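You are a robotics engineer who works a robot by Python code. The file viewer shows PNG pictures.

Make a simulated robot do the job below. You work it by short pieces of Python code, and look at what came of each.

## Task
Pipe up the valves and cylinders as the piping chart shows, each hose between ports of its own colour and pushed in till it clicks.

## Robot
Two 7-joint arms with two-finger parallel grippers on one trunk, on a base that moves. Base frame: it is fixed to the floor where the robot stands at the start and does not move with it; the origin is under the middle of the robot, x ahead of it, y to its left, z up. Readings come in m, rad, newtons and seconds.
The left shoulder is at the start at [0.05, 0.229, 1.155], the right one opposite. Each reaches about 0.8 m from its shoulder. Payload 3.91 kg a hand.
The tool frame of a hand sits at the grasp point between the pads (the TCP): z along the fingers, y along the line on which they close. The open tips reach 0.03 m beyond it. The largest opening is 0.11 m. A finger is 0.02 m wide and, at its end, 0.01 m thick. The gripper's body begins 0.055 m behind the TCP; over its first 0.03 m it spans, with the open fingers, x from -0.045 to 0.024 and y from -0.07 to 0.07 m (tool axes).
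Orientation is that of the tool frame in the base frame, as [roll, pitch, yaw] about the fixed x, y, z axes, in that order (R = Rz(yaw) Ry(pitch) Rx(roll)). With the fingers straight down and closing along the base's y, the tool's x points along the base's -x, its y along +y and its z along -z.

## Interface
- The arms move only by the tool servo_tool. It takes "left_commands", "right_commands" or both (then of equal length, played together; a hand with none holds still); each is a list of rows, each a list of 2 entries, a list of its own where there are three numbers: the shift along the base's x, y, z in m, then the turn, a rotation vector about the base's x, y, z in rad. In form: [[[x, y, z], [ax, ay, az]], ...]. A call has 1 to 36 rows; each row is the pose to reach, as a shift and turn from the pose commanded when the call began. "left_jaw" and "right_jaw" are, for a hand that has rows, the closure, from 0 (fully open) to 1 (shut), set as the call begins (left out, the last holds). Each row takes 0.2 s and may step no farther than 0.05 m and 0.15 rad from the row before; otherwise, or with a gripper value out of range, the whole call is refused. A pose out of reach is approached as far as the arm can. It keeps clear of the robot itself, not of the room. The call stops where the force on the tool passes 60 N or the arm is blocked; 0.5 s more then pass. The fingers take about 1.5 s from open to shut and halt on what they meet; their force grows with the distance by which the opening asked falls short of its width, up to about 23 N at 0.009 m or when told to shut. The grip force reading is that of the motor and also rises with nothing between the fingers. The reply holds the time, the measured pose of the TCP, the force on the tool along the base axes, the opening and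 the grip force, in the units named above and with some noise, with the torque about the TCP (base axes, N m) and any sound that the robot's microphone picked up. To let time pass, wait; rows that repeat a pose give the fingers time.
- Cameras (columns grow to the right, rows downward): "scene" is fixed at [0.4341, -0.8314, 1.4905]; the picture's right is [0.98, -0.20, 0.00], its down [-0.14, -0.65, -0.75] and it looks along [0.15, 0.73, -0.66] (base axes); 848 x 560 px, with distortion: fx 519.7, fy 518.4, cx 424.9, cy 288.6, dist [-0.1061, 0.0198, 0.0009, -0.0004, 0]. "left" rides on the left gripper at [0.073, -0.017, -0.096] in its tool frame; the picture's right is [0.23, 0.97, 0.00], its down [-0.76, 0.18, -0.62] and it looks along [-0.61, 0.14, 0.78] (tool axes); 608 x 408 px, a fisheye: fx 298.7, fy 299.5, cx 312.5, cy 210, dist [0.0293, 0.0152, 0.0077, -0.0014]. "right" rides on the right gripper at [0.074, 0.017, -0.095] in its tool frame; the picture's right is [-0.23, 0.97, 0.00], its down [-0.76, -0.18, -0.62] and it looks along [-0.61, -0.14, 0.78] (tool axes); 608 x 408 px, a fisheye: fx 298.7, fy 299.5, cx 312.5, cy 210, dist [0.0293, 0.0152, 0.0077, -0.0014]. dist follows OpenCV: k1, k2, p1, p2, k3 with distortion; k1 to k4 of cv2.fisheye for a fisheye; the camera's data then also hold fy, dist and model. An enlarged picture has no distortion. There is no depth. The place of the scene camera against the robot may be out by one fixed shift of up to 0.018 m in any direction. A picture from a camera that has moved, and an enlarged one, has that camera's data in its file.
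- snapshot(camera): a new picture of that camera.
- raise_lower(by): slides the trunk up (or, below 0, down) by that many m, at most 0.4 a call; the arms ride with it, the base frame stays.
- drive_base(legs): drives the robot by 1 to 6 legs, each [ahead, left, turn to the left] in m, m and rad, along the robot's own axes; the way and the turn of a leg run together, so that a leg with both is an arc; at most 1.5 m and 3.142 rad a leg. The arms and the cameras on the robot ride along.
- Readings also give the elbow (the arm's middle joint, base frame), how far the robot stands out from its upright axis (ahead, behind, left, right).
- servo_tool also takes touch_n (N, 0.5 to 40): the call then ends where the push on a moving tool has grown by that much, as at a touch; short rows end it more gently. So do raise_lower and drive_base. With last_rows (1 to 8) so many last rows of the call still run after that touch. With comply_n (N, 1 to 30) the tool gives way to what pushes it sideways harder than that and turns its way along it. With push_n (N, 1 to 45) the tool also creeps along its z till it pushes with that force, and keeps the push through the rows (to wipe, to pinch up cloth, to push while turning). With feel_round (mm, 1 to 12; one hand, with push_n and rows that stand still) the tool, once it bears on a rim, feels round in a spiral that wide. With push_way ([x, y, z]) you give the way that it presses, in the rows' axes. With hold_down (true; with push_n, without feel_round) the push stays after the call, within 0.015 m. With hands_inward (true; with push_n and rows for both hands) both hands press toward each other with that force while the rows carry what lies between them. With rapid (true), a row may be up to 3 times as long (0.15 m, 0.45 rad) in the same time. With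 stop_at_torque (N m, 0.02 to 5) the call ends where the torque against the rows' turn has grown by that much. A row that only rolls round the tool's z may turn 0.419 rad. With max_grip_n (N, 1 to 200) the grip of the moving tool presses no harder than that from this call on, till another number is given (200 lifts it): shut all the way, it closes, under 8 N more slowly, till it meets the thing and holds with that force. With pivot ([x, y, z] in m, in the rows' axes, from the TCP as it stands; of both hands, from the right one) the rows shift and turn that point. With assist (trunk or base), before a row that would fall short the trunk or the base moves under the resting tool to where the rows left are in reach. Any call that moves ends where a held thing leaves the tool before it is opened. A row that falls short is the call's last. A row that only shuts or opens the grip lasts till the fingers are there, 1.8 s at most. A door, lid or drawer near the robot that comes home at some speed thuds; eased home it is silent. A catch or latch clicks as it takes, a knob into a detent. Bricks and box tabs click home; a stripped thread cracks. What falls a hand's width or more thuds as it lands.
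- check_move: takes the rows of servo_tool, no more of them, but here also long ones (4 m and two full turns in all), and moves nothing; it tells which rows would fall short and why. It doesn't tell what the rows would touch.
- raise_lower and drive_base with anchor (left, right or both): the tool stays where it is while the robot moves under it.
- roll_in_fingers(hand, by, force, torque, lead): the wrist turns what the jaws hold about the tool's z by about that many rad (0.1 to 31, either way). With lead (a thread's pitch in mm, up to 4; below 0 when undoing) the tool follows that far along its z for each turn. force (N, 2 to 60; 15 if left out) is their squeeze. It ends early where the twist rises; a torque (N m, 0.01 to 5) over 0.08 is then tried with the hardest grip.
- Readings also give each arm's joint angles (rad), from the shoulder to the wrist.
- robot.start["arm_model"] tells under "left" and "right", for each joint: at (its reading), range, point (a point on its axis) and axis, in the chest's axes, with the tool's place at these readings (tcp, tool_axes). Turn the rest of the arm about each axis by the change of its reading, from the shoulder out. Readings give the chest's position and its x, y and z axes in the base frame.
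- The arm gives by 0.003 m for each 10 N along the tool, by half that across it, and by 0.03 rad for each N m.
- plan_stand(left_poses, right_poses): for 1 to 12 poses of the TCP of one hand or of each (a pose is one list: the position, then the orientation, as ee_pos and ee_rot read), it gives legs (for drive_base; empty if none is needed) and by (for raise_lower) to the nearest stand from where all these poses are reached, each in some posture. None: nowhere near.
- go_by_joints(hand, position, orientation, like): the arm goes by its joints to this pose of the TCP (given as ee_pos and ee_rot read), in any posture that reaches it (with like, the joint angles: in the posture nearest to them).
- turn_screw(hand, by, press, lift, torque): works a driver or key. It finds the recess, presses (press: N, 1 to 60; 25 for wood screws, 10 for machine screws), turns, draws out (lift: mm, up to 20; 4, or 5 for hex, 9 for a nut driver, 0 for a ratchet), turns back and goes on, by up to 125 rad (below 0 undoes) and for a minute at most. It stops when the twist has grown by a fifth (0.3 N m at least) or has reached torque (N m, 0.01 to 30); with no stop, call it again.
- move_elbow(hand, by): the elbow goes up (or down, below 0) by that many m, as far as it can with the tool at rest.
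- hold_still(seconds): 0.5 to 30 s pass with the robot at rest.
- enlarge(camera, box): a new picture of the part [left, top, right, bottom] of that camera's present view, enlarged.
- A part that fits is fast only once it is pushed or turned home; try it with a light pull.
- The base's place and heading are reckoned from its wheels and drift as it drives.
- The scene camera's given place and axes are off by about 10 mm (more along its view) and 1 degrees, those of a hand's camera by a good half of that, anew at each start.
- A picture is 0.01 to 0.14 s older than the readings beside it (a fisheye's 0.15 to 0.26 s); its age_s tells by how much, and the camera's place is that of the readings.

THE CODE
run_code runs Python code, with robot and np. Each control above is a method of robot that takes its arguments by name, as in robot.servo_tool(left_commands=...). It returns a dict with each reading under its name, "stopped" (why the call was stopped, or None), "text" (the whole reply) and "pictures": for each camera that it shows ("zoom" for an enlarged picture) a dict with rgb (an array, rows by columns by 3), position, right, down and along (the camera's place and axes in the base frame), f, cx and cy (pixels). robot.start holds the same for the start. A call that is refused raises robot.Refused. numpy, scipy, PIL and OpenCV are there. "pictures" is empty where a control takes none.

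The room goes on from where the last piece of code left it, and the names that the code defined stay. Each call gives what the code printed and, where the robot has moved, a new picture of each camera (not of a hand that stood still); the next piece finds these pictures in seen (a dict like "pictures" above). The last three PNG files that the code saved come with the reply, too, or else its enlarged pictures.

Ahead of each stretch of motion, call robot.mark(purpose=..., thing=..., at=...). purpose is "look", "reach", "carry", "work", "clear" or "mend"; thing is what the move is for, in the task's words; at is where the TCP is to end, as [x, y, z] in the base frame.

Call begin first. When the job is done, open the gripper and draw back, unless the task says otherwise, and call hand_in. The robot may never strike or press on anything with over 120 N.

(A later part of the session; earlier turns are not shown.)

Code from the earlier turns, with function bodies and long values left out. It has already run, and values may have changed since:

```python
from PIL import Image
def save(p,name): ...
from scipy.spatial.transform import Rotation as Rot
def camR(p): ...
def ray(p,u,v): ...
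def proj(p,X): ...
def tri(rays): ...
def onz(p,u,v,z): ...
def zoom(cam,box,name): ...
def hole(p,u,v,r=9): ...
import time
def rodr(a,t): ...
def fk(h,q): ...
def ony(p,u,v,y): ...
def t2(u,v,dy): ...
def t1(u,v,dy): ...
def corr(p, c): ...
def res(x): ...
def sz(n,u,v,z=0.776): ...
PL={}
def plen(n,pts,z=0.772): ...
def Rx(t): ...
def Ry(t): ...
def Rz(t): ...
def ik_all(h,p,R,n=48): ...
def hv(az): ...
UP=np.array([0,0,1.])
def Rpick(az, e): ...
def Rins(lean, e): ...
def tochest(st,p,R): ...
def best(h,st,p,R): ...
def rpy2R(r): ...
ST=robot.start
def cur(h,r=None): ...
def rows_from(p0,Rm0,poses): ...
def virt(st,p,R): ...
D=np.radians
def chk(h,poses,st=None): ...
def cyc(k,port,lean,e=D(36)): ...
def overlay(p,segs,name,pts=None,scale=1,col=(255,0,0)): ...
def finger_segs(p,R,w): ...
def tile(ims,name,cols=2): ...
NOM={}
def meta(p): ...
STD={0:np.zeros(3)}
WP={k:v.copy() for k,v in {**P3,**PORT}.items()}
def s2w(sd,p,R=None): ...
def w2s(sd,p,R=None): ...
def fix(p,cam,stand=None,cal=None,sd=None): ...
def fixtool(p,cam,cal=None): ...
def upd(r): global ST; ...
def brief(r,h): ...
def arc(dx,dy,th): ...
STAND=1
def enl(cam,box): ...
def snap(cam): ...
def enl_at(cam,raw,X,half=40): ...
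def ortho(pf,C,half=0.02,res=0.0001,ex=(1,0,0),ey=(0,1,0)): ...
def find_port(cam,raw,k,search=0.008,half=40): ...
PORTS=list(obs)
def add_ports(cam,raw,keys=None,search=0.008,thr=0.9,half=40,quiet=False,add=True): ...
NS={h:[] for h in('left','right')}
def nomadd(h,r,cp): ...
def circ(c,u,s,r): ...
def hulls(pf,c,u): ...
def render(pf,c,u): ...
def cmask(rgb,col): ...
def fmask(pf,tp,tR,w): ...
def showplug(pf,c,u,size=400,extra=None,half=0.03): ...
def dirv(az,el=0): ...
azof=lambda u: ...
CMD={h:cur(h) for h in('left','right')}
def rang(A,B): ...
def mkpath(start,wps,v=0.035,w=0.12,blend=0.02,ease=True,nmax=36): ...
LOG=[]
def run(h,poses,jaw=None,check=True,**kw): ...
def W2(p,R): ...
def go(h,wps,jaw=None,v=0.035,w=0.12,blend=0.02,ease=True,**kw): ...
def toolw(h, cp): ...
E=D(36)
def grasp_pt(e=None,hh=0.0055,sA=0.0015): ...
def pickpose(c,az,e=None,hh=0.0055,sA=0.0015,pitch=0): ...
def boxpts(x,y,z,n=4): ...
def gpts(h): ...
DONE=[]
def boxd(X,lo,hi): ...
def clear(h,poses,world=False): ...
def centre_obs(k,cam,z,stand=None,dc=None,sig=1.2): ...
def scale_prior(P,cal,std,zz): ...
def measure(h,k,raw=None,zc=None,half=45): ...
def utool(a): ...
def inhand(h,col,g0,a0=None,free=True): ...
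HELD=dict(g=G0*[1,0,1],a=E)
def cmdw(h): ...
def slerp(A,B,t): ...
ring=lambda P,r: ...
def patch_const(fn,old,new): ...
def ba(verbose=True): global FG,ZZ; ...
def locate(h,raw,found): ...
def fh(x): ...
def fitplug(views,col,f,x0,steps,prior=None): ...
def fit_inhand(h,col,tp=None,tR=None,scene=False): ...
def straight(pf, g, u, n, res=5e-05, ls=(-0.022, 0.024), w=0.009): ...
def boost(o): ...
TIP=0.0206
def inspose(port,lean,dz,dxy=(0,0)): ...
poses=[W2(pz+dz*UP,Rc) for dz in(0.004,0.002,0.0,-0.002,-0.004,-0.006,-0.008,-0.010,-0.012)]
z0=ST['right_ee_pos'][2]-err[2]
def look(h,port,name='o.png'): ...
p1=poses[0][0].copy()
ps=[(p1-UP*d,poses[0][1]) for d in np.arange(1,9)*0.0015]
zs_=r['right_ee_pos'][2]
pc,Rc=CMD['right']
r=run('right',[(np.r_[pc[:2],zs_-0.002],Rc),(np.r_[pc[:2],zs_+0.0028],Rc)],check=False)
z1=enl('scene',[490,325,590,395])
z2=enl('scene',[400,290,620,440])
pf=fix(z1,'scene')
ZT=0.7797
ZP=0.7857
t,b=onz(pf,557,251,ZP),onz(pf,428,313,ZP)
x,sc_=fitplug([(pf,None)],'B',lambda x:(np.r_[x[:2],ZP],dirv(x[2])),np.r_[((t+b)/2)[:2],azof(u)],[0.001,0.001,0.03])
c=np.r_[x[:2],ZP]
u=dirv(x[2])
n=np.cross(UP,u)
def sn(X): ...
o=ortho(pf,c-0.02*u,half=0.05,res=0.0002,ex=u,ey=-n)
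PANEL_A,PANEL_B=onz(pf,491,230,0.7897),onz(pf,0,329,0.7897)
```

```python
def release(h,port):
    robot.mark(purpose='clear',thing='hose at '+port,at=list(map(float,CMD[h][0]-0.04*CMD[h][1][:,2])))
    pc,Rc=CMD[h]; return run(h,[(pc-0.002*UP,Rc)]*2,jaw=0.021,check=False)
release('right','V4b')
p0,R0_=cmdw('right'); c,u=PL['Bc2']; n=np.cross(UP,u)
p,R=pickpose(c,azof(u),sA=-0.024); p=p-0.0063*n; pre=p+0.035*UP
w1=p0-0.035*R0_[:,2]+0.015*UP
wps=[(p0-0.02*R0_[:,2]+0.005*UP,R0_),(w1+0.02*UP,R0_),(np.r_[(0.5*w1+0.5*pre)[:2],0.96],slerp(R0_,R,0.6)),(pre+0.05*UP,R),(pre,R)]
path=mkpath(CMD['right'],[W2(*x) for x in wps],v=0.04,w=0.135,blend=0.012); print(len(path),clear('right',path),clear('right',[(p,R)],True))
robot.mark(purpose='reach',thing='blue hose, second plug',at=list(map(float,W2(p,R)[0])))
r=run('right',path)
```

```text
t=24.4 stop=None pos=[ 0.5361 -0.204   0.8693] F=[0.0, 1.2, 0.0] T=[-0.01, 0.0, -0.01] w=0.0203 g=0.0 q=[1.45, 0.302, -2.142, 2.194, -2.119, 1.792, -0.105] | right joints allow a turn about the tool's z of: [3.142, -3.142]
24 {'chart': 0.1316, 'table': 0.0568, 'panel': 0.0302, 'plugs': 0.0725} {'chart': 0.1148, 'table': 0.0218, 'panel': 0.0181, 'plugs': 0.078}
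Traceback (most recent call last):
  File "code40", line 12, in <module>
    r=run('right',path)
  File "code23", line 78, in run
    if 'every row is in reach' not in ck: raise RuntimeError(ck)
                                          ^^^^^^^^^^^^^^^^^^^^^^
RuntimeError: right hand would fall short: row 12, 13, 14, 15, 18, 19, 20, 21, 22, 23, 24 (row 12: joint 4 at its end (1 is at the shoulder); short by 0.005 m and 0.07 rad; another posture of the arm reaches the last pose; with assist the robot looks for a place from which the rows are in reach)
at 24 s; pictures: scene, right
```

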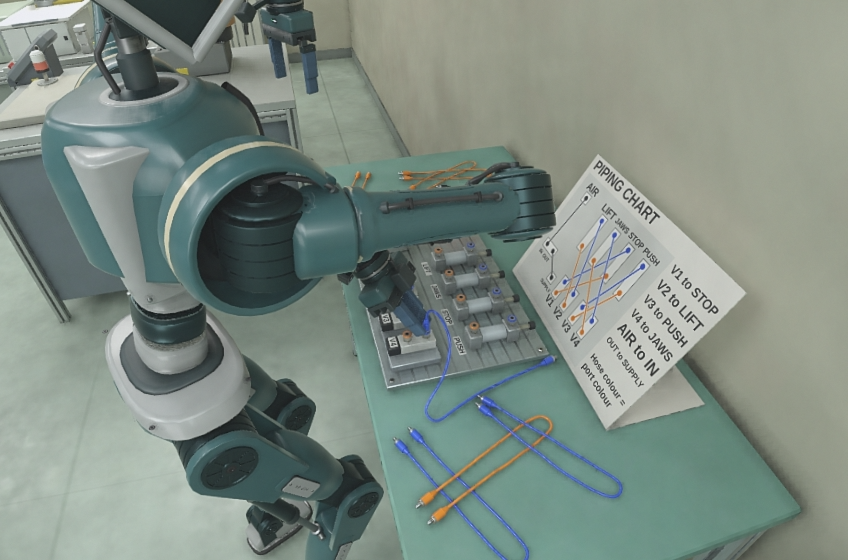

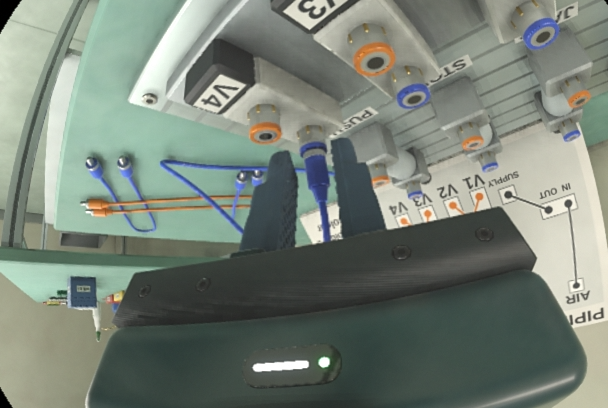

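```python
def yp(R):
    y=R[:,1]; psi=np.arctan2(y[1],y[0])+np.pi/2; u=hv(psi); return psi,np.arctan2(-R[2,2],R[:,2]@u)
assert rang(Rpick(*yp(Rins(1.,0.6))),Rins(1.,0.6))<1e-6
wrap=lambda a:(a+np.pi)%(2*np.pi)-np.pi
def ckpath(h,path):
    st_=int(np.ceil(len(path)/36)); return robot.check_move(**{h+'_commands':rows_from(*CMD[h],path[::-1][::st_][::-1])})['text']
def plan(h,head,tail,zmid,v=0.04,w=0.135,blend=0.012,offs=None,minclear=0.012,turns=(0,-1,1),show=True,maxtry=250):
    a,b=head[-1],tail[0]; ya,ta=yp(a[1]); yb,tb=yp(b[1]); d0=wrap(yb-ya); cands=[]
    offs=offs or [(0,0),(0.05,0),(0,0.06),(0,-0.06),(0.05,0.06),(0.05,-0.06),(0.1,0),(-0.05,0),(0,0.12),(0,-0.12),(0.1,0.08),(0.1,-0.08)]
    for k in turns:
        dy=d0+2*np.pi*k
        if abs(dy)>D(290): continue
        for fy,ft in((0.5,0.5),(0.3,0.65),(0.7,0.35),(0.15,0.85),(0.85,0.15),(0.75,0.7),(0.25,0.3)):
            for o in offs:
                m=0.5*(a[0]+b[0])+[o[0],o[1],0]; m[2]=max(m[2],zmid)
                def at(t):
                    p=(1-t)**2*a[0]+2*t*(1-t)*(2*m-0.5*(a[0]+b[0]))+t**2*b[0]
                    return p,Rpick(ya+dy*np.interp(t,[0,.5,1],[0,fy,1]),ta+(tb-ta)*np.interp(t,[0,.5,1],[0,ft,1]))
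                mid=[at(t) for t in np.arange(1,8)/8]; al=[a]+mid+[b]
                L=sum(np.linalg.norm(x[0]-y[0])+0.15*rang(x[1],y[1]) for x,y in zip(al[:-1],al[1:]))
                cands.append((L,np.degrees(dy).round(),fy,ft,o,mid))
    cands.sort(key=lambda c:c[0]); last=''
    for i,c in enumerate(cands[:maxtry]):
        path=mkpath(CMD[h],[W2(*x) for x in head+c[5]+tail],v=v,w=w,blend=blend); cl=clear(h,path)
        if min(cl.values())<minclear: last=str(cl); continue
        t=ckpath(h,path)
        if 'every row is in reach' in t:
            if show: print('plan',i,np.round(c[0],2),c[1:5],len(path),cl)
            return path
        last=t
    print('no plan:',last); return None
def retreat(h):
    p0,R0_=cmdw(h); return [(p0-0.02*R0_[:,2]+0.005*UP,R0_),(p0-0.035*R0_[:,2]+0.03*UP,R0_)]
t0=time.time(); path=plan('right',retreat('right'),[(pre+0.035*UP,R),(pre,R)],0.95); print(time.time()-t0)
```

```text
no plan: right hand would fall short: row 9, 10, 11, 12, 13, 19, 20 (row 9: joint 7 at its end (1 is at the shoulder); short by 0.004 m and 0.087 rad; another posture of the arm reaches the last pose; with assist the robot looks for a place from which the rows are in reach)
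112.496258020401
at 24 s; pictures: scene
```

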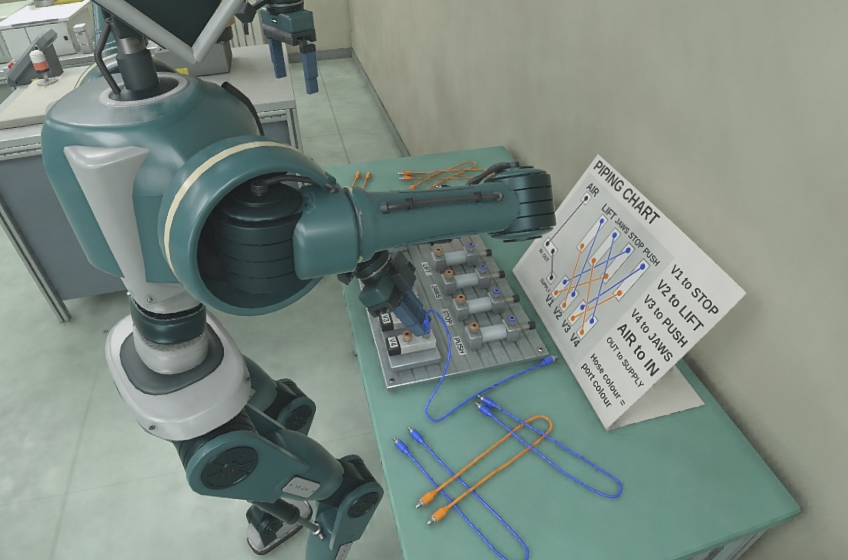

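```python
def stnow():
    cp=ST['chest position']; ax=np.array(ST['chest axes']); return (cp[0],cp[1],np.arctan2(ax[0,1],ax[0,0]),cp[2])
def sols(h,pw,Rw,n=24):
    s=1 if h=='left' else -1
    return [x for x in ik_all(h,*tochest(stnow(),*W2(pw,Rw)),n=n) if x[1][1]*s>0.17]
for x in sols('right',pre,R): print(x[0].round(2),x[1].round(2),round(x[2],2))
print('now',ST['right_joint angles'])
for x in sols('right',*cmdw('right')): print(x[0].round(2),x[1].round(2),round(x[2],2))
print('JAWSb')
for lean in(90,130,180,230):
    print(lean,[x[0].round(1).tolist() for x in sols('right',*inspose('JAWSb',lean,0),n=10)])
```

```text
[-0.24 -0.14  0.32  2.11  0.12 -0.91  2.93] [-0.   -0.19 -0.3 ] 0.07
[ 1.26  1.16 -2.18  2.11 -0.22 -1.09 -1.09] [ 0.18 -0.51 -0.05] 0.39
[ 0.67  1.22 -1.49  2.11 -0.22 -1.04 -1.35] [ 0.13 -0.51 -0.1 ] 0.41
[ 0.13  1.13 -0.85  2.11 -0.21 -0.99 -1.61] [ 0.08 -0.5  -0.14] 0.41
[-0.15  0.95 -0.48  2.11 -0.17 -0.95 -1.89] [ 0.04 -0.48 -0.19] 0.41
[-0.27  0.74 -0.25  2.11 -0.13 -0.91 -2.17] [ 0.01 -0.44 -0.23] 0.41
[-0.31  0.52 -0.09  2.11 -0.07 -0.89 -2.46] [-0.01 -0.38 -0.26] 0.41
[-0.32  0.3   0.05  2.11 -0.   -0.88 -2.76] [-0.02 -0.32 -0.29] 0.24
now [1.45, 0.302, -2.142, 2.194, -2.119, 1.792, -0.105]
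[ 1.89 -0.13 -2.53  2.19 -1.82  1.2   0.14] [ 0.35 -0.18  0.08] 0.03
[ 1.75  0.05 -2.41  2.19 -1.92  1.43  0.07] [ 0.36 -0.23  0.04] 0.15
[ 1.58  0.21 -2.27  2.19 -2.03  1.65 -0.03] [ 0.36 -0.28 -0.01] 0.3
[ 1.39  0.34 -2.09  2.19  0.98 -1.85  3.  ] [ 0.34 -0.32 -0.06] 0.01
[ 1.39  0.34 -2.09  2.19 -2.16  1.85 -0.15] [ 0.34 -0.32 -0.06] 0.16
JAWSb
90 []
130 [[1.6, -0.1, -2.2, 1.1, 1.5, -1.5, 2.6], [1.6, -0.1, -2.2, 1.1, -1.6, 1.5, -0.6], [1.3, 0.0, -1.7, 1.1, 1.0, -1.8, 2.5], [1.3, 0.0, -1.7, 1.1, -2.2, 1.8, -0.7]]
180 [[1.7, 0.1, -2.3, 1.7, 1.0, -1.2, 2.3], [1.7, 0.1, -2.3, 1.7, -2.1, 1.2, -0.8], [1.3, 0.3, -1.8, 1.7, 0.7, -1.5, 2.0], [1.3, 0.3, -1.8, 1.7, -2.4, 1.5, -1.2], [0.8, 0.3, -1.2, 1.7, 0.3, -1.7, 1.6], [0.5, 0.0, -0.7, 1.7, -0.2, -1.7, 1.1]]
230 [[0.2, -0.1, -0.1, 1.9, 0.0, -1.5, -0.2], [1.9, 0.4, -2.6, 1.9, 0.5, -0.6, 1.9], [1.9, 0.4, -2.6, 1.9, -2.6, 0.6, -1.2], [1.4, 0.7, -1.9, 1.9, 0.7, -0.9, 1.2], [1.4, 0.7, -1.9, 1.9, -2.5, 0.9, -1.9], [0.8, 0.7, -1.2, 1.9, 0.6, -1.2, 0.7], [0.8, 0.7, -1.2, 1.9, -2.6, 1.2, -2.4], [0.4, 0.3, -0.6, 1.9, 0.3, -1.4, 0.3], [0.4, 0.3, -0.6, 1.9, -2.8, 1.4, -2.9]]
at 24 s; pictures: none, as the robot has not moved
```

```python
def fkw(h,q):
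    st=stnow(); p,R,P,A=fk(h,q); B=Rz(st[2]); return s2w(STD[STAND],B@p+[st[0],st[1],st[3]],B@R)
def near_sol(h,pose,q):
    S=sols(h,*pose,n=72); return min(S,key=lambda x:np.linalg.norm(x[0]-q))[0] if S else None
def jmid(h,a,b,qa,qb,zmid,N=10,lift=1.0):
    ts=np.arange(0,N+1)/N; F=[fkw(h,qa+(qb-qa)*t) for t in ts]; out=[]
    ea,eb=a[0]-F[0][0],b[0]-F[-1][0]
    for t,(p,R) in list(zip(ts,F))[1:-1]:
        line=(1-t)*a[0]+t*b[0]; p=p+(1-t)*ea+t*eb; p=line+lift*(p-line)
        bump=max(0,zmid-0.5*(a[0][2]+b[0][2]))*4*t*(1-t); p[2]=max(p[2],line[2]+bump); out.append((p,R))
    return out
def planj(h,head,tail,zmid,v=0.04,w=0.135,blend=0.012,minclear=0.012,ysum=None,maxtry=60,qa=None):
    a,b=head[-1],tail[0]; q0=np.array(ST[h+'_joint angles']); qa=near_sol(h,a,q0) if qa is None else qa; cands=[]
    for qb,el,m in sols(h,*b,n=24):
        if m<0.12: continue
        for lift in(0.3,0.65,1.0):
            mid=jmid(h,a,b,qa,qb,zmid,lift=lift); al=[a]+mid+[b]
            L=sum(np.linalg.norm(x[0]-y[0])+0.15*rang(x[1],y[1]) for x,y in zip(al[:-1],al[1:]))
            cands.append((L+0.02*np.linalg.norm(qb-qa),qb,lift,mid))
    cands.sort(key=lambda c:c[0]); last=''
    for i,c in enumerate(cands[:maxtry]):
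        path=mkpath(CMD[h],[W2(*x) for x in head+c[3]+tail],v=v,w=w,blend=blend); cl=clear(h,path)
        if min(cl.values())<minclear: last=str(cl); continue
        t=ckpath(h,path)
        if 'every row is in reach' in t: print('planj',i,np.round(c[0],2),c[1].round(2),c[2],len(path),cl); return path
        last=t
    print('no plan:',last[:200]); return None
def desc(path):
    for p_,R_ in path[::2]: print(p_.round(3),np.degrees(yp(R_)).round(),'ytilt',np.degrees(np.arcsin(R_[2,1])).round())
t0=time.time(); path=planj('right',retreat('right'),[(pre+0.035*UP,R),(pre,R)],0.95); print(time.time()-t0)
if path: desc(path)
```

```text
planj 0 0.95 [ 1.43  1.21 -2.27  2.2  -0.14 -1.1  -1.14] 0.3 33 {'chart': 0.1316, 'table': 0.0568, 'panel': 0.0302, 'plugs': 0.0727}
0.42481350898742676
[ 0.532 -0.202  0.881] [149. 126.] ytilt -0.0
[ 0.52  -0.198  0.93 ] [148. 122.] ytilt -3.0
[ 0.521 -0.207  0.939] [147. 110.] ytilt -12.0
[ 0.521 -0.214  0.945] [145.  96.] ytilt -18.0
[ 0.523 -0.218  0.95 ] [143.  81.] ytilt -23.0
[ 0.526 -0.219  0.953] [140.  66.] ytilt -26.0
[ 0.534 -0.217  0.953] [135.  53.] ytilt -27.0
[ 0.547 -0.215  0.951] [127.  43.] ytilt -27.0
[ 0.565 -0.213  0.948] [117.  35.] ytilt -27.0
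[ 0.586 -0.213  0.943] [105.  29.] ytilt -27.0
[ 0.611 -0.218  0.936] [91. 27.] ytilt -26.0
[ 0.637 -0.227  0.927] [76. 27.] ytilt -24.0
[ 0.663 -0.239  0.917] [61. 28.] ytilt -21.0
[ 0.685 -0.258  0.905] [46. 31.] ytilt -16.0
[ 0.705 -0.279  0.892] [32. 34.] ytilt -9.0
[ 0.721 -0.303  0.877] [18. 36.] ytilt -1.0
[ 0.723 -0.307  0.841] [16. 36.] ytilt 0.0
at 24 s; pictures: scene
```

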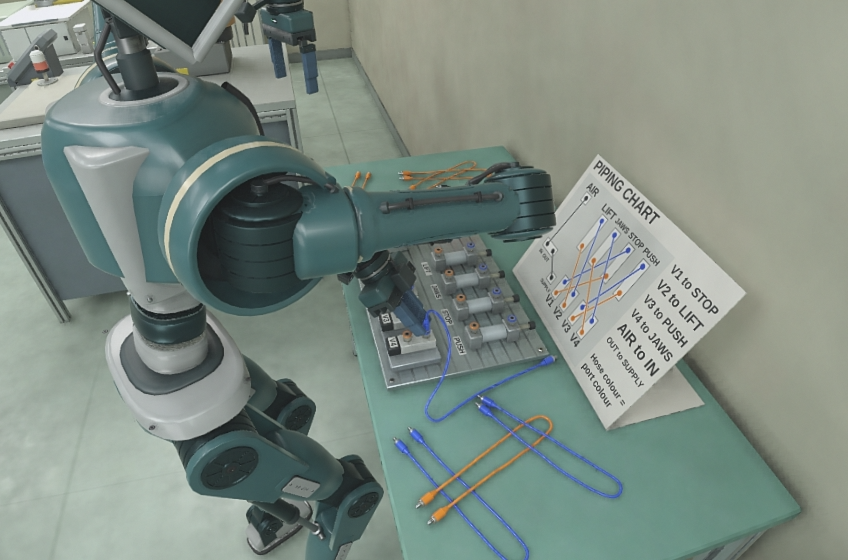

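```python
r=run('right',path); print(r['right_elbow'])
raw=snap('right'); nomadd('right',ST,raw)
im,off=measure('right','Bc2',raw,half=55)
c,u=PL['Bc2']; n=np.cross(UP,u); z=enl_at('right',raw,c-0.012*u,60); pf=fix(z,'right')
im2=overlay(pf,[(PANEL_A,PANEL_B)],None)
tile([im.resize((608,608)),im2],'o.png',2)
```

```text
t=31.4 stop=None pos=[ 0.7249 -0.3061  0.8413] F=[0.1, 0.1, 0.3] T=[0.02, 0.02, -0.01] w=0.0203 g=0.1 q=[0.565, 1.211, -1.372, 2.1, -0.225, -1.033, -1.388] | right joints allow a turn about the tool's z of: [6.109, -1.745]
[0.5398, -0.6119, 1.0939]
Bc2 at [ 0.7699 -0.2852  0.7857] az 16.6 moved [1.6832 0.9705 0.    ] score 279
 tool-cmd mm [2.594  1.2521 1.8755] rot [ 0.0006 -0.004  -0.0013]
at 31 s; pictures: scene, right, o.png
```

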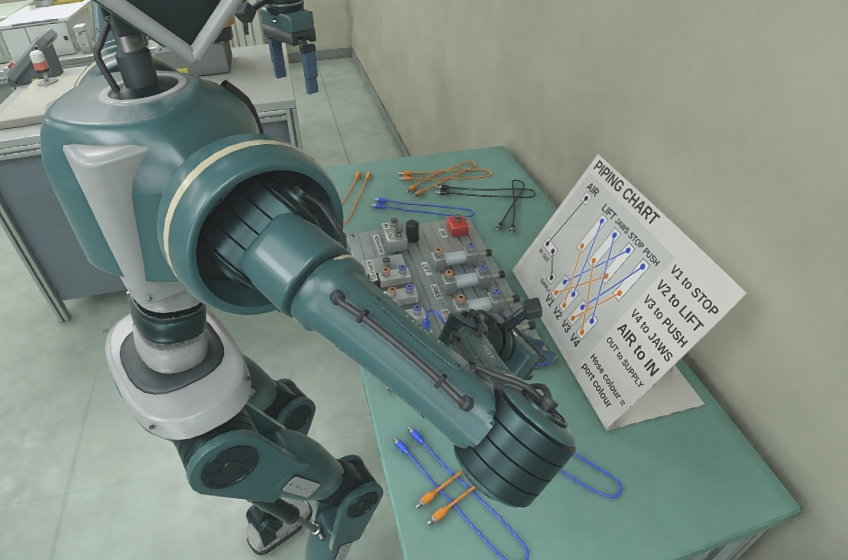

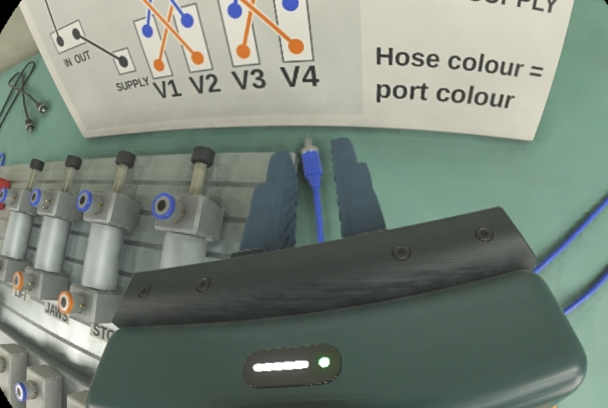

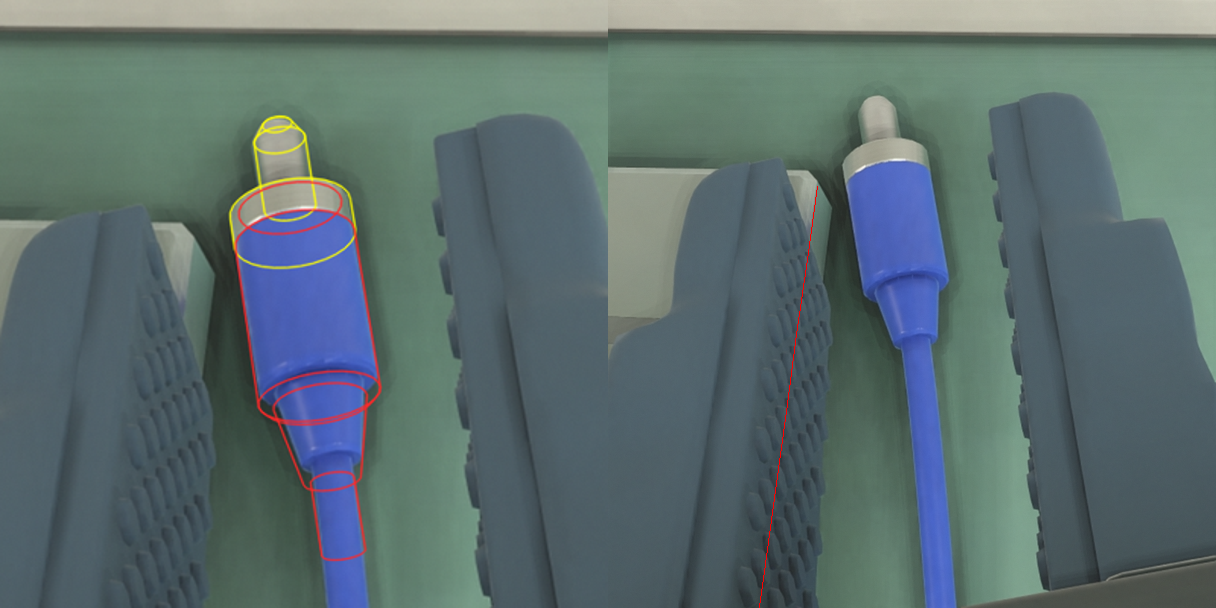

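```python
def camfrom(z,h,tp,tR):
    q=fixtool(z,h); Rc=tR@camR(q); q['position']=tp+tR@q['position']; q['right'],q['down'],q['along']=Rc.T; return q
def visible_ports(h,raw,maxd=0.4):
    pf=fix(raw,h); out=[]
    for k in PORTS:
        if k in DONE: continue
        d=WP[k]-pf['position']; L=np.linalg.norm(d); uv=proj(pf,WP[k])[0]
        if L<maxd and -d[2]/L>0.17 and 8<uv[0]<600 and 8<uv[1]<400 and d@pf['along']/L>0.45: out.append((L,k))
    return [k for L,k in sorted(out)]
def where(h,raw,add=False,search=0.005,nmax=10):
    f=add_ports(h,raw,keys=visible_ports(h,raw)[:nmax] or ['V1o'],search=search,thr=0.9,half=45,quiet=True,add=add)
    tp,tR=locate(h,raw,f); return tp,tR,f
def measure(h,k,raw=None,zc=None,half=50,add=False):
    raw=raw or snap(h); c,u=PL[k]; c=c.copy(); el=np.arcsin(u[2])
    if zc is not None: c[2]=zc
    tp,tR,f=where(h,raw,add)
    z=enl_at(h,raw,c,half); pf=camfrom(z,h,tp,tR); dc=fmask(pf,tp,tR,ST[h+'_width'])
    x,sc_=fitplug([(pf,dc)],k[0],lambda x:(np.r_[x[:2],c[2]],dirv(x[2],el)),np.r_[c[:2],azof(u)],[0.002,0.002,0.05])
    cc=np.r_[x[:2],c[2]]; PL[k]=(cc,dirv(x[2],el)); off=tp-cmdw(h)[0]
    print(k,'at',cc,'az',round(np.degrees(x[2]),1),'moved',((cc-c)*1e3).round(1),'score',round(sc_),'tool-cmd',(off*1e3).round(1),'in tool',(tR.T@(cc-tp)*1e3).round(1))
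    globals()['TP']=(tp,tR)
    return showplug(pf,cc,PL[k][1],400),off
im,off=measure('right','Bc2',raw,add=True)
c,u=PL['Bc2']; n=np.cross(UP,u)
p,R=pickpose(c,azof(u),sA=-0.025,hh=0.0045); p=p-0.006*n-off*[0.7,0.7,0.8]
robot.mark(purpose='work',thing='blue hose: ease the plug off the panel edge',at=list(map(float,W2(p-0.016*n,R)[0])))
r=go('right',[(p+0.015*UP,R),(p,R)],v=0.015,blend=0.004,touch_n=3)
if not r['stopped']:
    r=go('right',[(p-0.016*n,R)],v=0.005,ease=False,touch_n=3)
    PL['Bc2']=(c-0.013*n,u); im,off=measure('right','Bc2'); im.save('o.png')
```

```text
locate 6 shift [-1.9688 -0.715   0.7772 -1.1774 -1.2649  0.7533] cost 3.1
Bc2 at [ 0.7683 -0.2858  0.7857] az 16.7 moved [-1.5 -0.5  0. ] score 285 tool-cmd [0.6 0.6 2.7] in tool [-22.2  -6.4  68. ]
t=33.5 stop=stopped in row 4 (right hand): the force on the tool changed by as much as was asked; the commanded pose now lies on the row's line, as far along as the tool got pos=[ 0.7223 -0.3047  0.8105] F=[-0.7, 0.6, -0.2] T=[-0.03, 0.03, 0.03] w=0.0207 g=0.0 q=[0.522, 1.154, -1.386, 2.012, -0.3, -1.009, -1.337] | right joints allow a turn about the tool's z of: [5.934, -2.094] stopped in row 4 (right hand): the force on the tool changed by as much as was asked; the commanded pose now lies on the row's line, as far along as the tool got
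at 33 s; pictures: scene, right, 369_zoom.png, 370_zoom.png, 371_zoom.png
```

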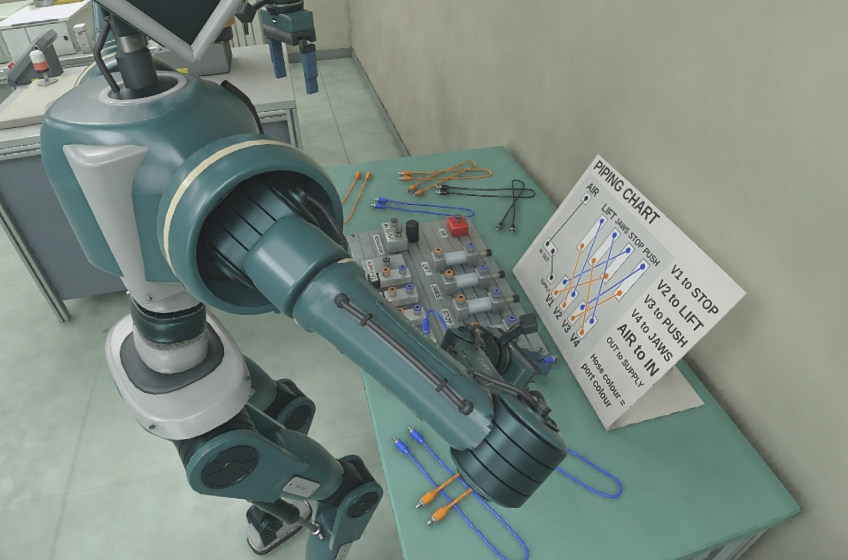

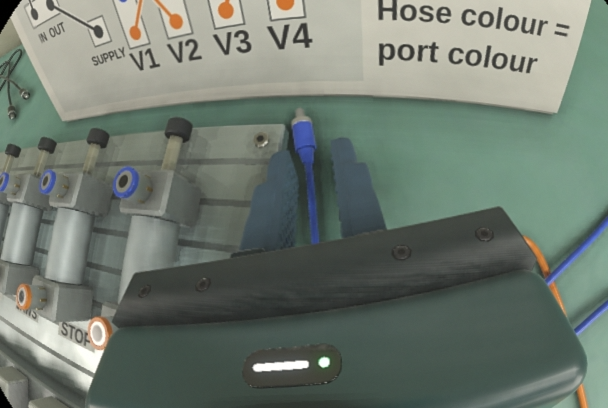

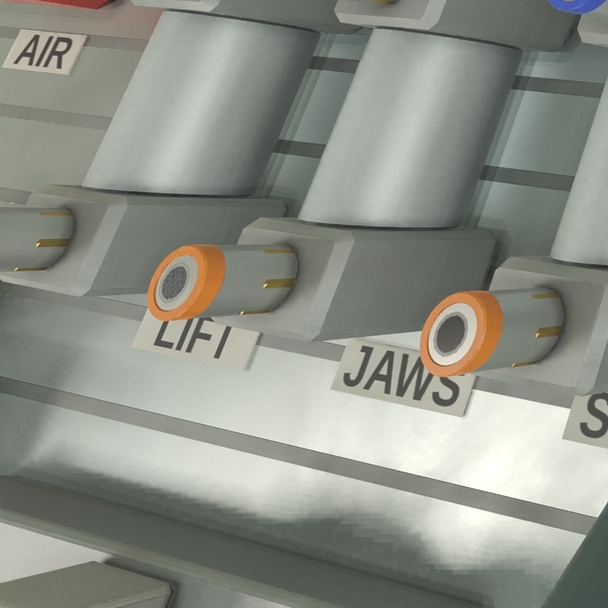

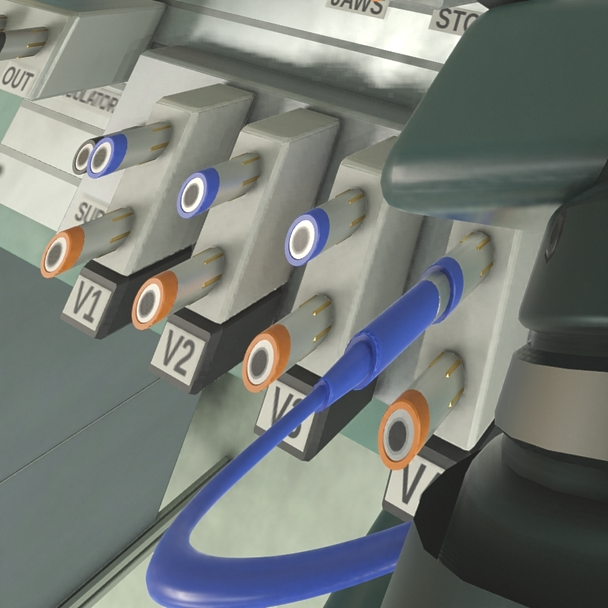

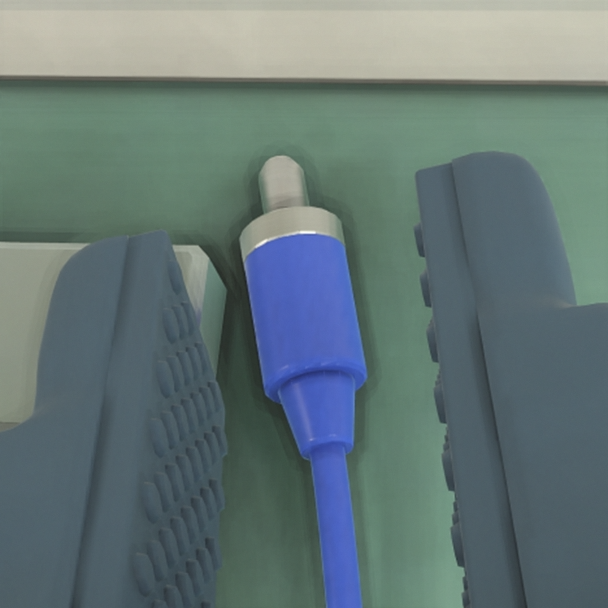

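```python
im,off=measure('right','Bc2'); tp,tR=TP; c,u=PL['Bc2']; n=np.cross(UP,u)
for nm,X in dict(A_in=(-0.0098,-0.0103,0.03),A_out=(-0.0098,-0.0203,0.03),A_out2=(-0.0098,-0.0225,0.0),B_out=(0.0098,-0.0203,0.03)).items():
    W=tp+tR@np.array(X); e_=(PANEL_B-PANEL_A)/np.linalg.norm(PANEL_B-PANEL_A); print(nm,W,sn(W),'to edge',np.cross(e_,W-PANEL_A)[2]*1e3)
print('target',p,'now',tp,'y axis',tR[:,1],n)
z=enl_at('right',snap('right'),c-0.02*u+0.01*n,50); pf=camfrom(z,'right',tp,tR)
im2=overlay(pf,[(PANEL_A,PANEL_B)]+finger_segs(tp,tR,0.0207),None)
zs=enl('scene',[505,335,575,390]); tile([im2,Image.fromarray(zs['rgb'])],'o.png',2)
```

```text
locate 1 shift [-1.9904 -1.0223 -2.0456 -0.3116 -0.1496  0.398 ] cost 2.9
Bc2 at [ 0.7686 -0.2862  0.7857] az 16.9 moved [ 0.3 -0.4  0. ] score 286 tool-cmd [-1.2 -1.1  0.1] in tool [ 6.1 -4.4 51. ]
A_in [ 0.7417 -0.2883  0.7851] [-26.4   5.9] to edge 13.08741863814448
A_out [ 0.7387 -0.2787  0.7851] [-26.4  15.9] to edge 3.4485460602314904
A_out2 [ 0.7148 -0.2837  0.8027] [-50.7  18. ] to edge 7.767306885729034
B_out [ 0.7497 -0.2753  0.801 ] [-14.9  15.9] to edge 0.35886167482270087
target [ 0.7278 -0.3045  0.8047] now [ 0.7269 -0.3035  0.8106] y axis [ 0.294  -0.9558  0.0021] [-0.2907  0.9568  0.    ]
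at 33 s; pictures: o.png
```

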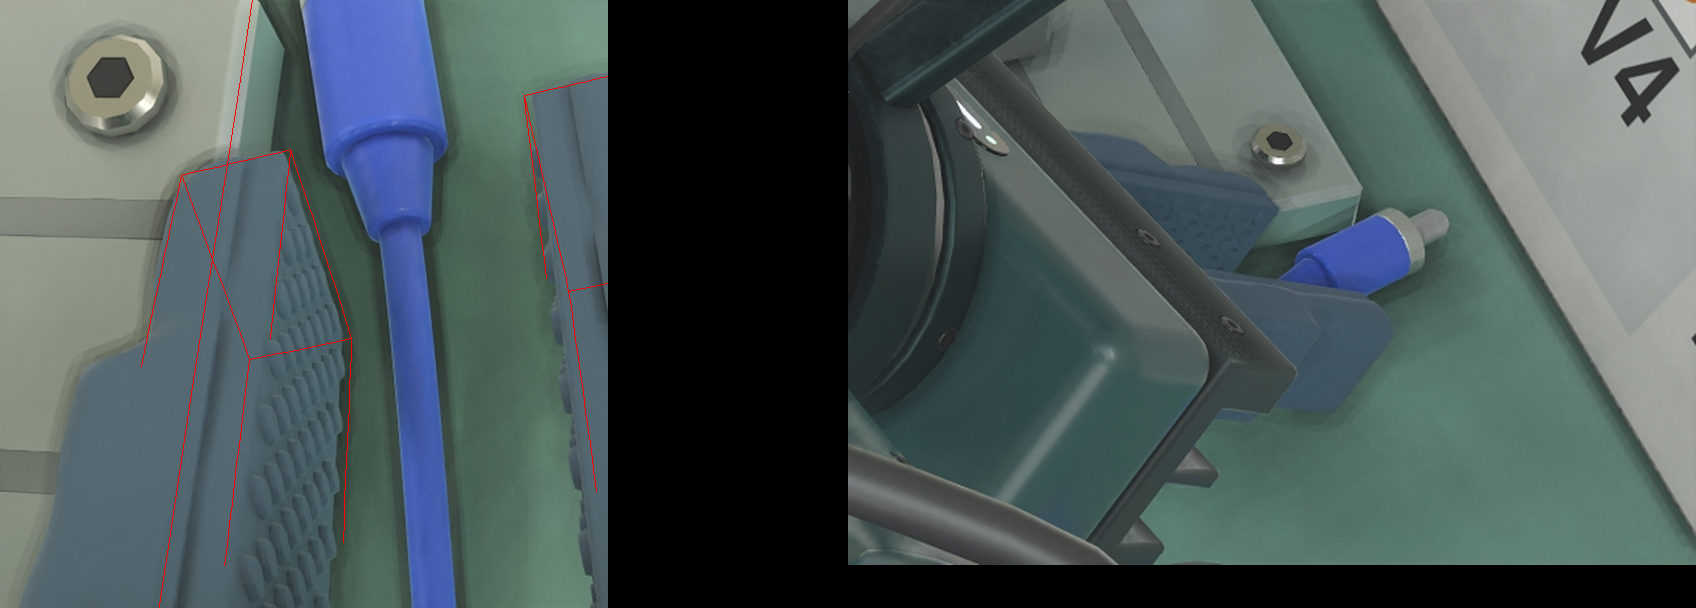

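```python
p0,R0_=cmdw('right')
ps=[W2(p0-a*n-b*UP,R) for a,b in((0.002,0.002),(0.004,0.004),(0.008,0.0042),(0.012,0.0042),(0.016,0.0042),(0.018,0.0042))]
r=run('right',ps,touch_n=4,check=False)
PL['Bc2']=(c-0.013*n,u); im,off=measure('right','Bc2'); im.save('o.png'); print(sn(PL['Bc2'][0]))
```

```text
t=35.0 stop=None pos=[ 0.7274 -0.3222  0.8077] F=[-0.4, -0.3, 1.0] T=[0.01, 0.03, -0.02] w=0.0208 g=0.1 q=[0.508, 1.194, -1.382, 2.0, -0.309, -0.963, -1.306] | right joints allow a turn about the tool's z of: [6.283, -1.92]
 locate 3 shift [-2.2445  1.242  -1.8182 -1.1213 -0.8286 -0.2066] cost 3.5
Bc2 at [ 0.7728 -0.3     0.7857] az 16.6 moved [ 0.4 -1.4  0. ] score 283 tool-cmd [-1.5  0.6  1.3] in tool [ 8.7 -6.5 48.9]
[  0.  -14.5]
at 35 s; pictures: scene, right, o.png
```

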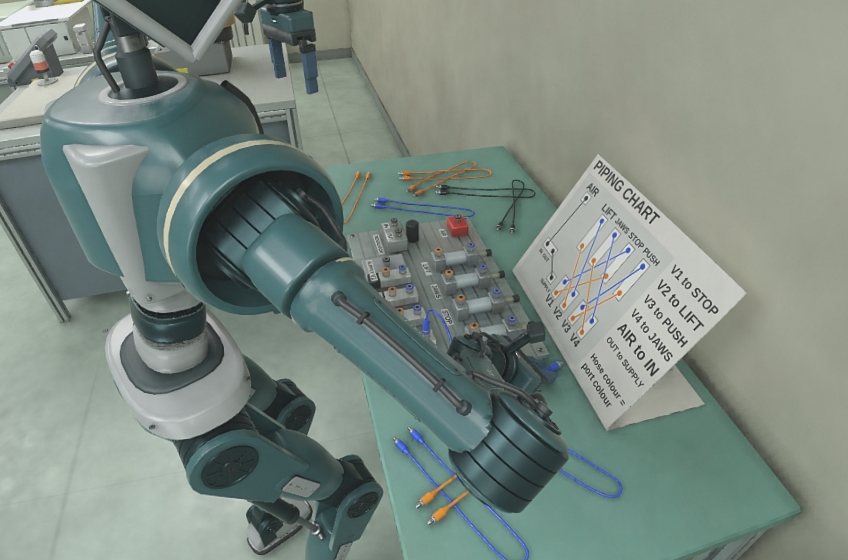

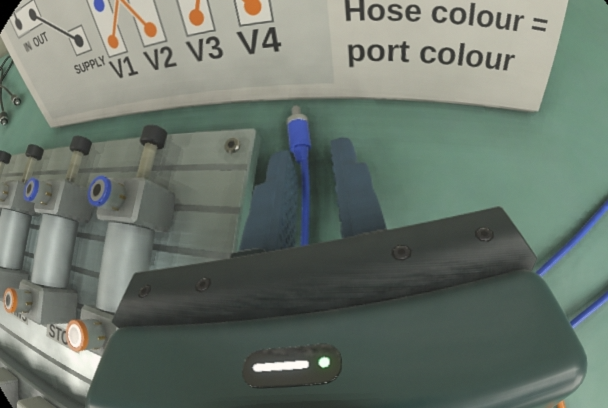

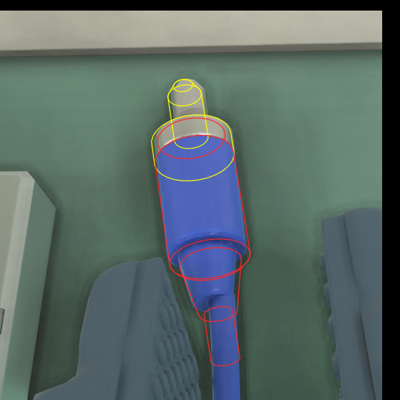

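```python
c,u=PL['Bc2']; n=np.cross(UP,u); p,R=pickpose(c,azof(u),hh=0.0055); p=p-off; p0,_=cmdw('right'); print((p-p0)@u*1e3,(p-p0)@n*1e3,(p-p0)[2]*1e3)
p=p-0.0015*n; mid=p0+((p-p0)@n)*n+0.008*u
robot.mark(purpose='reach',thing='blue hose, second plug',at=list(map(float,W2(p,R)[0])))
r=go('right',[(mid,R),(p,R)],v=0.007,blend=0.002,touch_n=4)
def close_on(h,k,tol=0.0035,e=None):
    e=e or E
    im,off=measure(h,k); tp,tR=TP; g=tR.T@(PL[k][0]-tp); ut=tR.T@PL[k][1]
    hh=(g[0]+0.0097)*np.cos(e)-(g[2]-0.0302)*np.sin(e); sA=-((g[0]+0.0097)*np.sin(e)+(g[2]-0.0302)*np.cos(e)); print(' h %.1f sA %.1f y %.1f yaw %.1f'%(hh*1e3,sA*1e3,g[1]*1e3,np.degrees(ut[1])))
    ok=hh>0.0033 and abs(sA-0.0015)<tol and abs(g[1])<0.004 and abs(ut[1])<0.2
    if ok:
        run(h,[CMD[h]],jaw=0.0); HELD.update(g=g*[1,0,1],a=float(np.arctan2(ut[0],ut[2])))
        g2,u2,views=fit_inhand(h,k[0]); tile([im,showplug(views[0][0],g2,u2,400,half=0.025)],'o.png',2)
    else: im.save('o.png'); print('NOT CLOSED')
    return ok and 0.009<ST[h+'_width']<0.0125
ok=close_on('right','Bc2')
```

```text
27.35973021677983 6.553940992035611 -1.7685554511773782
t=37.2 stop=stopped in row 7 (right hand): the force on the tool changed by as much as was asked; the commanded pose now lies on the row's line, as far along as the tool got pos=[ 0.7515 -0.3116  0.8051] F=[-0.4, -1.3, 2.6] T=[-0.02, -0.05, 0.0] w=0.0208 g=0.0 q=[0.55, 1.147, -1.365, 1.925, -0.253, -0.927, -1.354] | right joints allow a turn about the tool's z of: [5.585, -2.094] stopped in row 7 (right hand): the force on the tool changed by as much as was asked; the commanded pose now lies on the row's line, as far along as the tool got
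 locate 1 shift [-2.3178 -1.5354 -2.3132 -0.3208 -0.318   0.5721] cost 4.0
Bc2 at [ 0.7733 -0.3006  0.7857] az 8.8 moved [ 0.5 -0.5  0. ] score 284 tool-cmd [-1.6 -0.   1.1] in tool [-5.4 -3.  27.4]
 h 5.1 sA -0.3 y -3.0 yaw 7.7
t=38.0 stop=None pos=[ 0.7513 -0.3123  0.8051] F=[0.4, -1.3, 2.9] T=[-0.02, -0.08, -0.01] w=0.0107 g=22.6 q=[0.548, 1.147, -1.365, 1.923, -0.258, -0.93, -1.351] | right joints allow a turn about the tool's z of: [5.585, -2.094]
 in hand: ds,dh,dy mm [ 0.5416 -0.2104  0.1175] pitch,yaw deg [ 0.5947 -0.4075] score 199
at 38 s; pictures: scene, right, o.png
```

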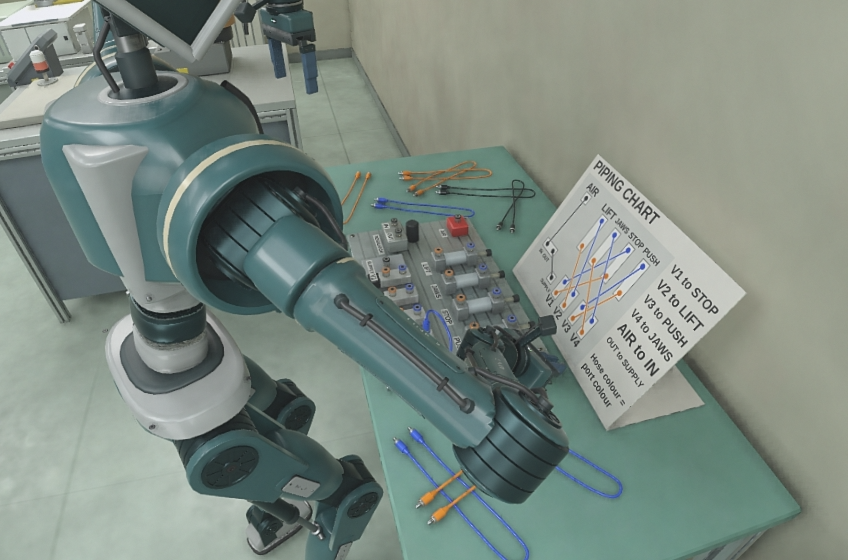

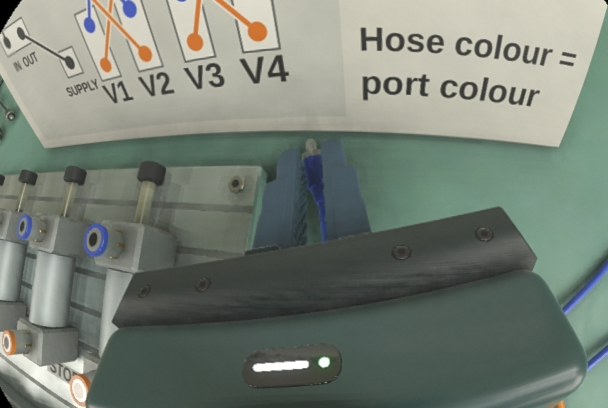

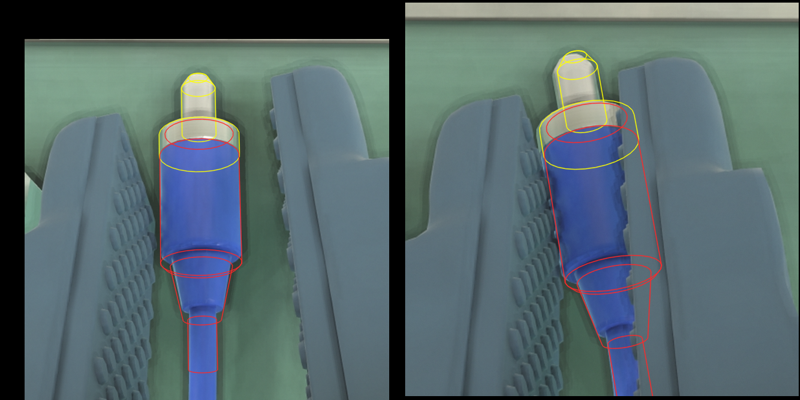

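```python
nomadd('right',ST,snap('right'))
for a,b in NS['right']: print(a,Rot.from_matrix(b@NOM['right'][1].T).as_rotvec())
tp,tR=toolw('right',snap('right')); print(tp,s2w(STD[1],*cur('right'))[0],fkw('right',np.array(ST['right_joint angles']))[0],TP[0])
HELD['a']=E; HELD['g']=HELD['g']+0.0004*utool(E); print(HELD)
p0,R0_=cmdw('right')
for lean in(130,150):
    pi_,Ri=inspose('JAWSb',lean,0.006)
    path=planj('right',[(p0+0.02*UP,R0_),(p0+0.06*UP-0.01*hv(0),R0_)],[(pi_+0.04*UP,Ri),(pi_,Ri)],0.95,v=0.035,w=0.135)
    if path: desc(path); break
Image.new('RGB',(8,8)).save('o.png')
```

```text
[ 0.0716  0.018  -0.094 ] [ 0.0008  0.0001 -0.0016]
[ 0.0723  0.0178 -0.0945] [ 0.     -0.0016 -0.0005]
[ 0.073   0.0172 -0.0945] [-0.0022  0.0009  0.0003]
[ 0.0737  0.0171 -0.0958] [-0.0001 -0.0005 -0.0003]
[ 0.0725  0.0176 -0.0926] [ 0.0016 -0.0002  0.002 ]
[ 0.0747  0.0176 -0.0942] [-0.0005 -0.0008  0.0018]
[ 0.0748  0.0167 -0.0962] [ 0.0003  0.0021 -0.0016]
[ 0.7569 -0.309   0.8073] [ 0.7573 -0.3096  0.8051] [ 0.7578 -0.3096  0.8065] [ 0.7559 -0.3089  0.8062]
{'g': array([-0.0051,  0.    ,  0.0277]), 'a': np.float64(0.6283185307179586)}
planj 0 0.95 [ 1.48  0.04 -1.85  1.18 -1.91  1.78 -0.62] 0.3 32 {'chart': 0.0961, 'table': 0.0328, 'panel': 0.0272, 'plugs': 0.0979}
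[ 0.751 -0.312  0.817] [16. 36.] ytilt -0.0
[ 0.741 -0.304  0.869] [18. 35.] ytilt -2.0
[ 0.739 -0.268  0.889] [31. 28.] ytilt -9.0
[ 0.733 -0.234  0.906] [45. 22.] ytilt -12.0
[ 0.722 -0.202  0.921] [61. 18.] ytilt -13.0
[ 0.709 -0.173  0.933] [76. 16.] ytilt -12.0
[ 0.696 -0.148  0.943] [91. 18.] ytilt -9.0
[ 0.683 -0.128  0.949] [104.  24.] ytilt -7.0
[ 0.674 -0.112  0.952] [115.  34.] ytilt -5.0
[ 0.67  -0.099  0.953] [123.  45.] ytilt -5.0
[ 0.669 -0.088  0.952] [130.  58.] ytilt -6.0
[ 0.673 -0.079  0.949] [133.  73.] ytilt -7.0
[ 0.68  -0.07   0.943] [134.  88.] ytilt -7.0
[ 0.687 -0.061  0.937] [133. 103.] ytilt -6.0
[ 0.694 -0.051  0.928] [130. 118.] ytilt -2.0
[ 0.697 -0.046  0.895] [129. 126.] ytilt -0.0
at 38 s; pictures: scene, o.png
```

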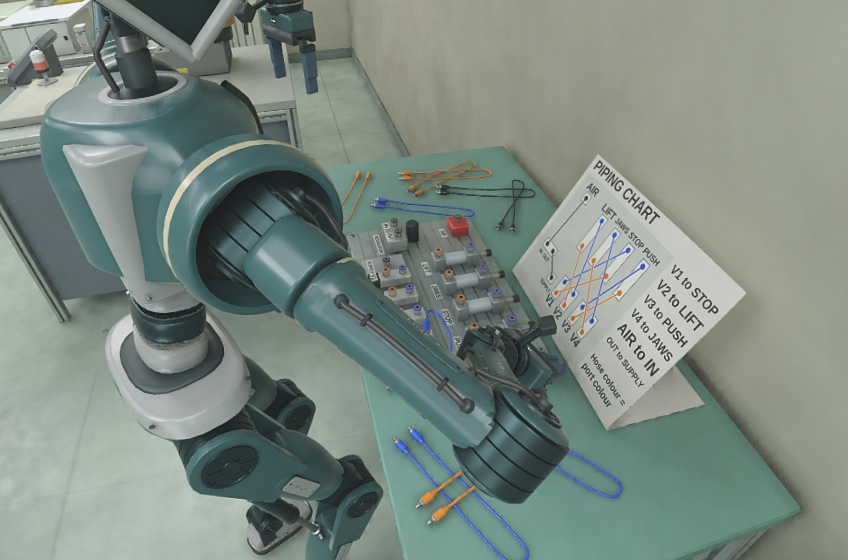

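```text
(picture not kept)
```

```python
def toolw(h,cp):
    Rc=Rot.from_matrix(camR(cp)).as_matrix(); R=Rc@NOM[h][1].T; a=s2w(STD[STAND],np.array(cp['position'])-R@NOM[h][0],R)
    b=s2w(STD[STAND],*cur(h)); c=fkw(h,np.array(ST[h+'_joint angles']))
    if np.linalg.norm(a[0]-b[0])>0.006: print('!! stale picture'); return a
    return 0.25*a[0]+0.5*b[0]+0.25*c[0],Rot.from_matrix([a[1],b[1],c[1]]).mean([0.3,0.45,0.25]).as_matrix()
def hover(h,port,col,add=True):
    raw=snap(h); nomadd(h,ST,raw); tp,tR,f=where(h,raw,add=add); globals()['TP']=(tp,tR)
    g,ut,views=fit_inhand(h,col); g=g.copy()
    err=tp+tR@(g+TIP*ut)-WP[port]; print(' tip-port mm',(err*1e3).round(1),'axis',(tR@ut).round(3),'port seen',port in f,'tool-cmd',((tp-cmdw(h)[0])*1e3).round(1))
    ims=[]; c=tp+tR@g; u=tR@ut; ex=[ring(WP[port],0.0033),ring(WP[port],0.0076)]
    z=enl_at(h,raw,c+0.008*u,55); ims.append(showplug(camfrom(z,h,tp,tR),c,u,500,extra=ex,half=0.034))
    z=enl_at('scene',snap('scene'),c+0.008*u,30); ims.append(showplug(fix(z,'scene'),c,u,500,extra=ex,half=0.036))
    tile(ims,'o.png',2); return err
robot.mark(purpose='carry',thing='blue hose to JAWS',at=list(map(float,path[-1][0])))
r=run('right',path); err=hover('right','JAWSb','B')
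```

```text
t=44.8 stop=None pos=[ 0.695  -0.0473  0.8828] F=[0.0, 0.5, 0.0] T=[0.01, -0.04, -0.03] w=0.0108 g=23.4 q=[1.375, 0.026, -1.831, 1.122, -2.014, 1.759, -0.625] | right joints allow a turn about the tool's z of: [3.84, -2.443]
 locate 6 shift [-0.0956  1.1794 -0.0588  1.1942  1.2786  0.0284] cost 2.0
 in hand: ds,dh,dy mm [ 0.446  -0.1212  0.1666] pitch,yaw deg [0.7063 0.2125] score 206
 tip-port mm [-1.6  0.5  5.5] axis [-0.003  0.013 -1.   ] port seen True tool-cmd [-1.7  0.2 -0.1]
at 46 s; pictures: scene, right, o.png
```

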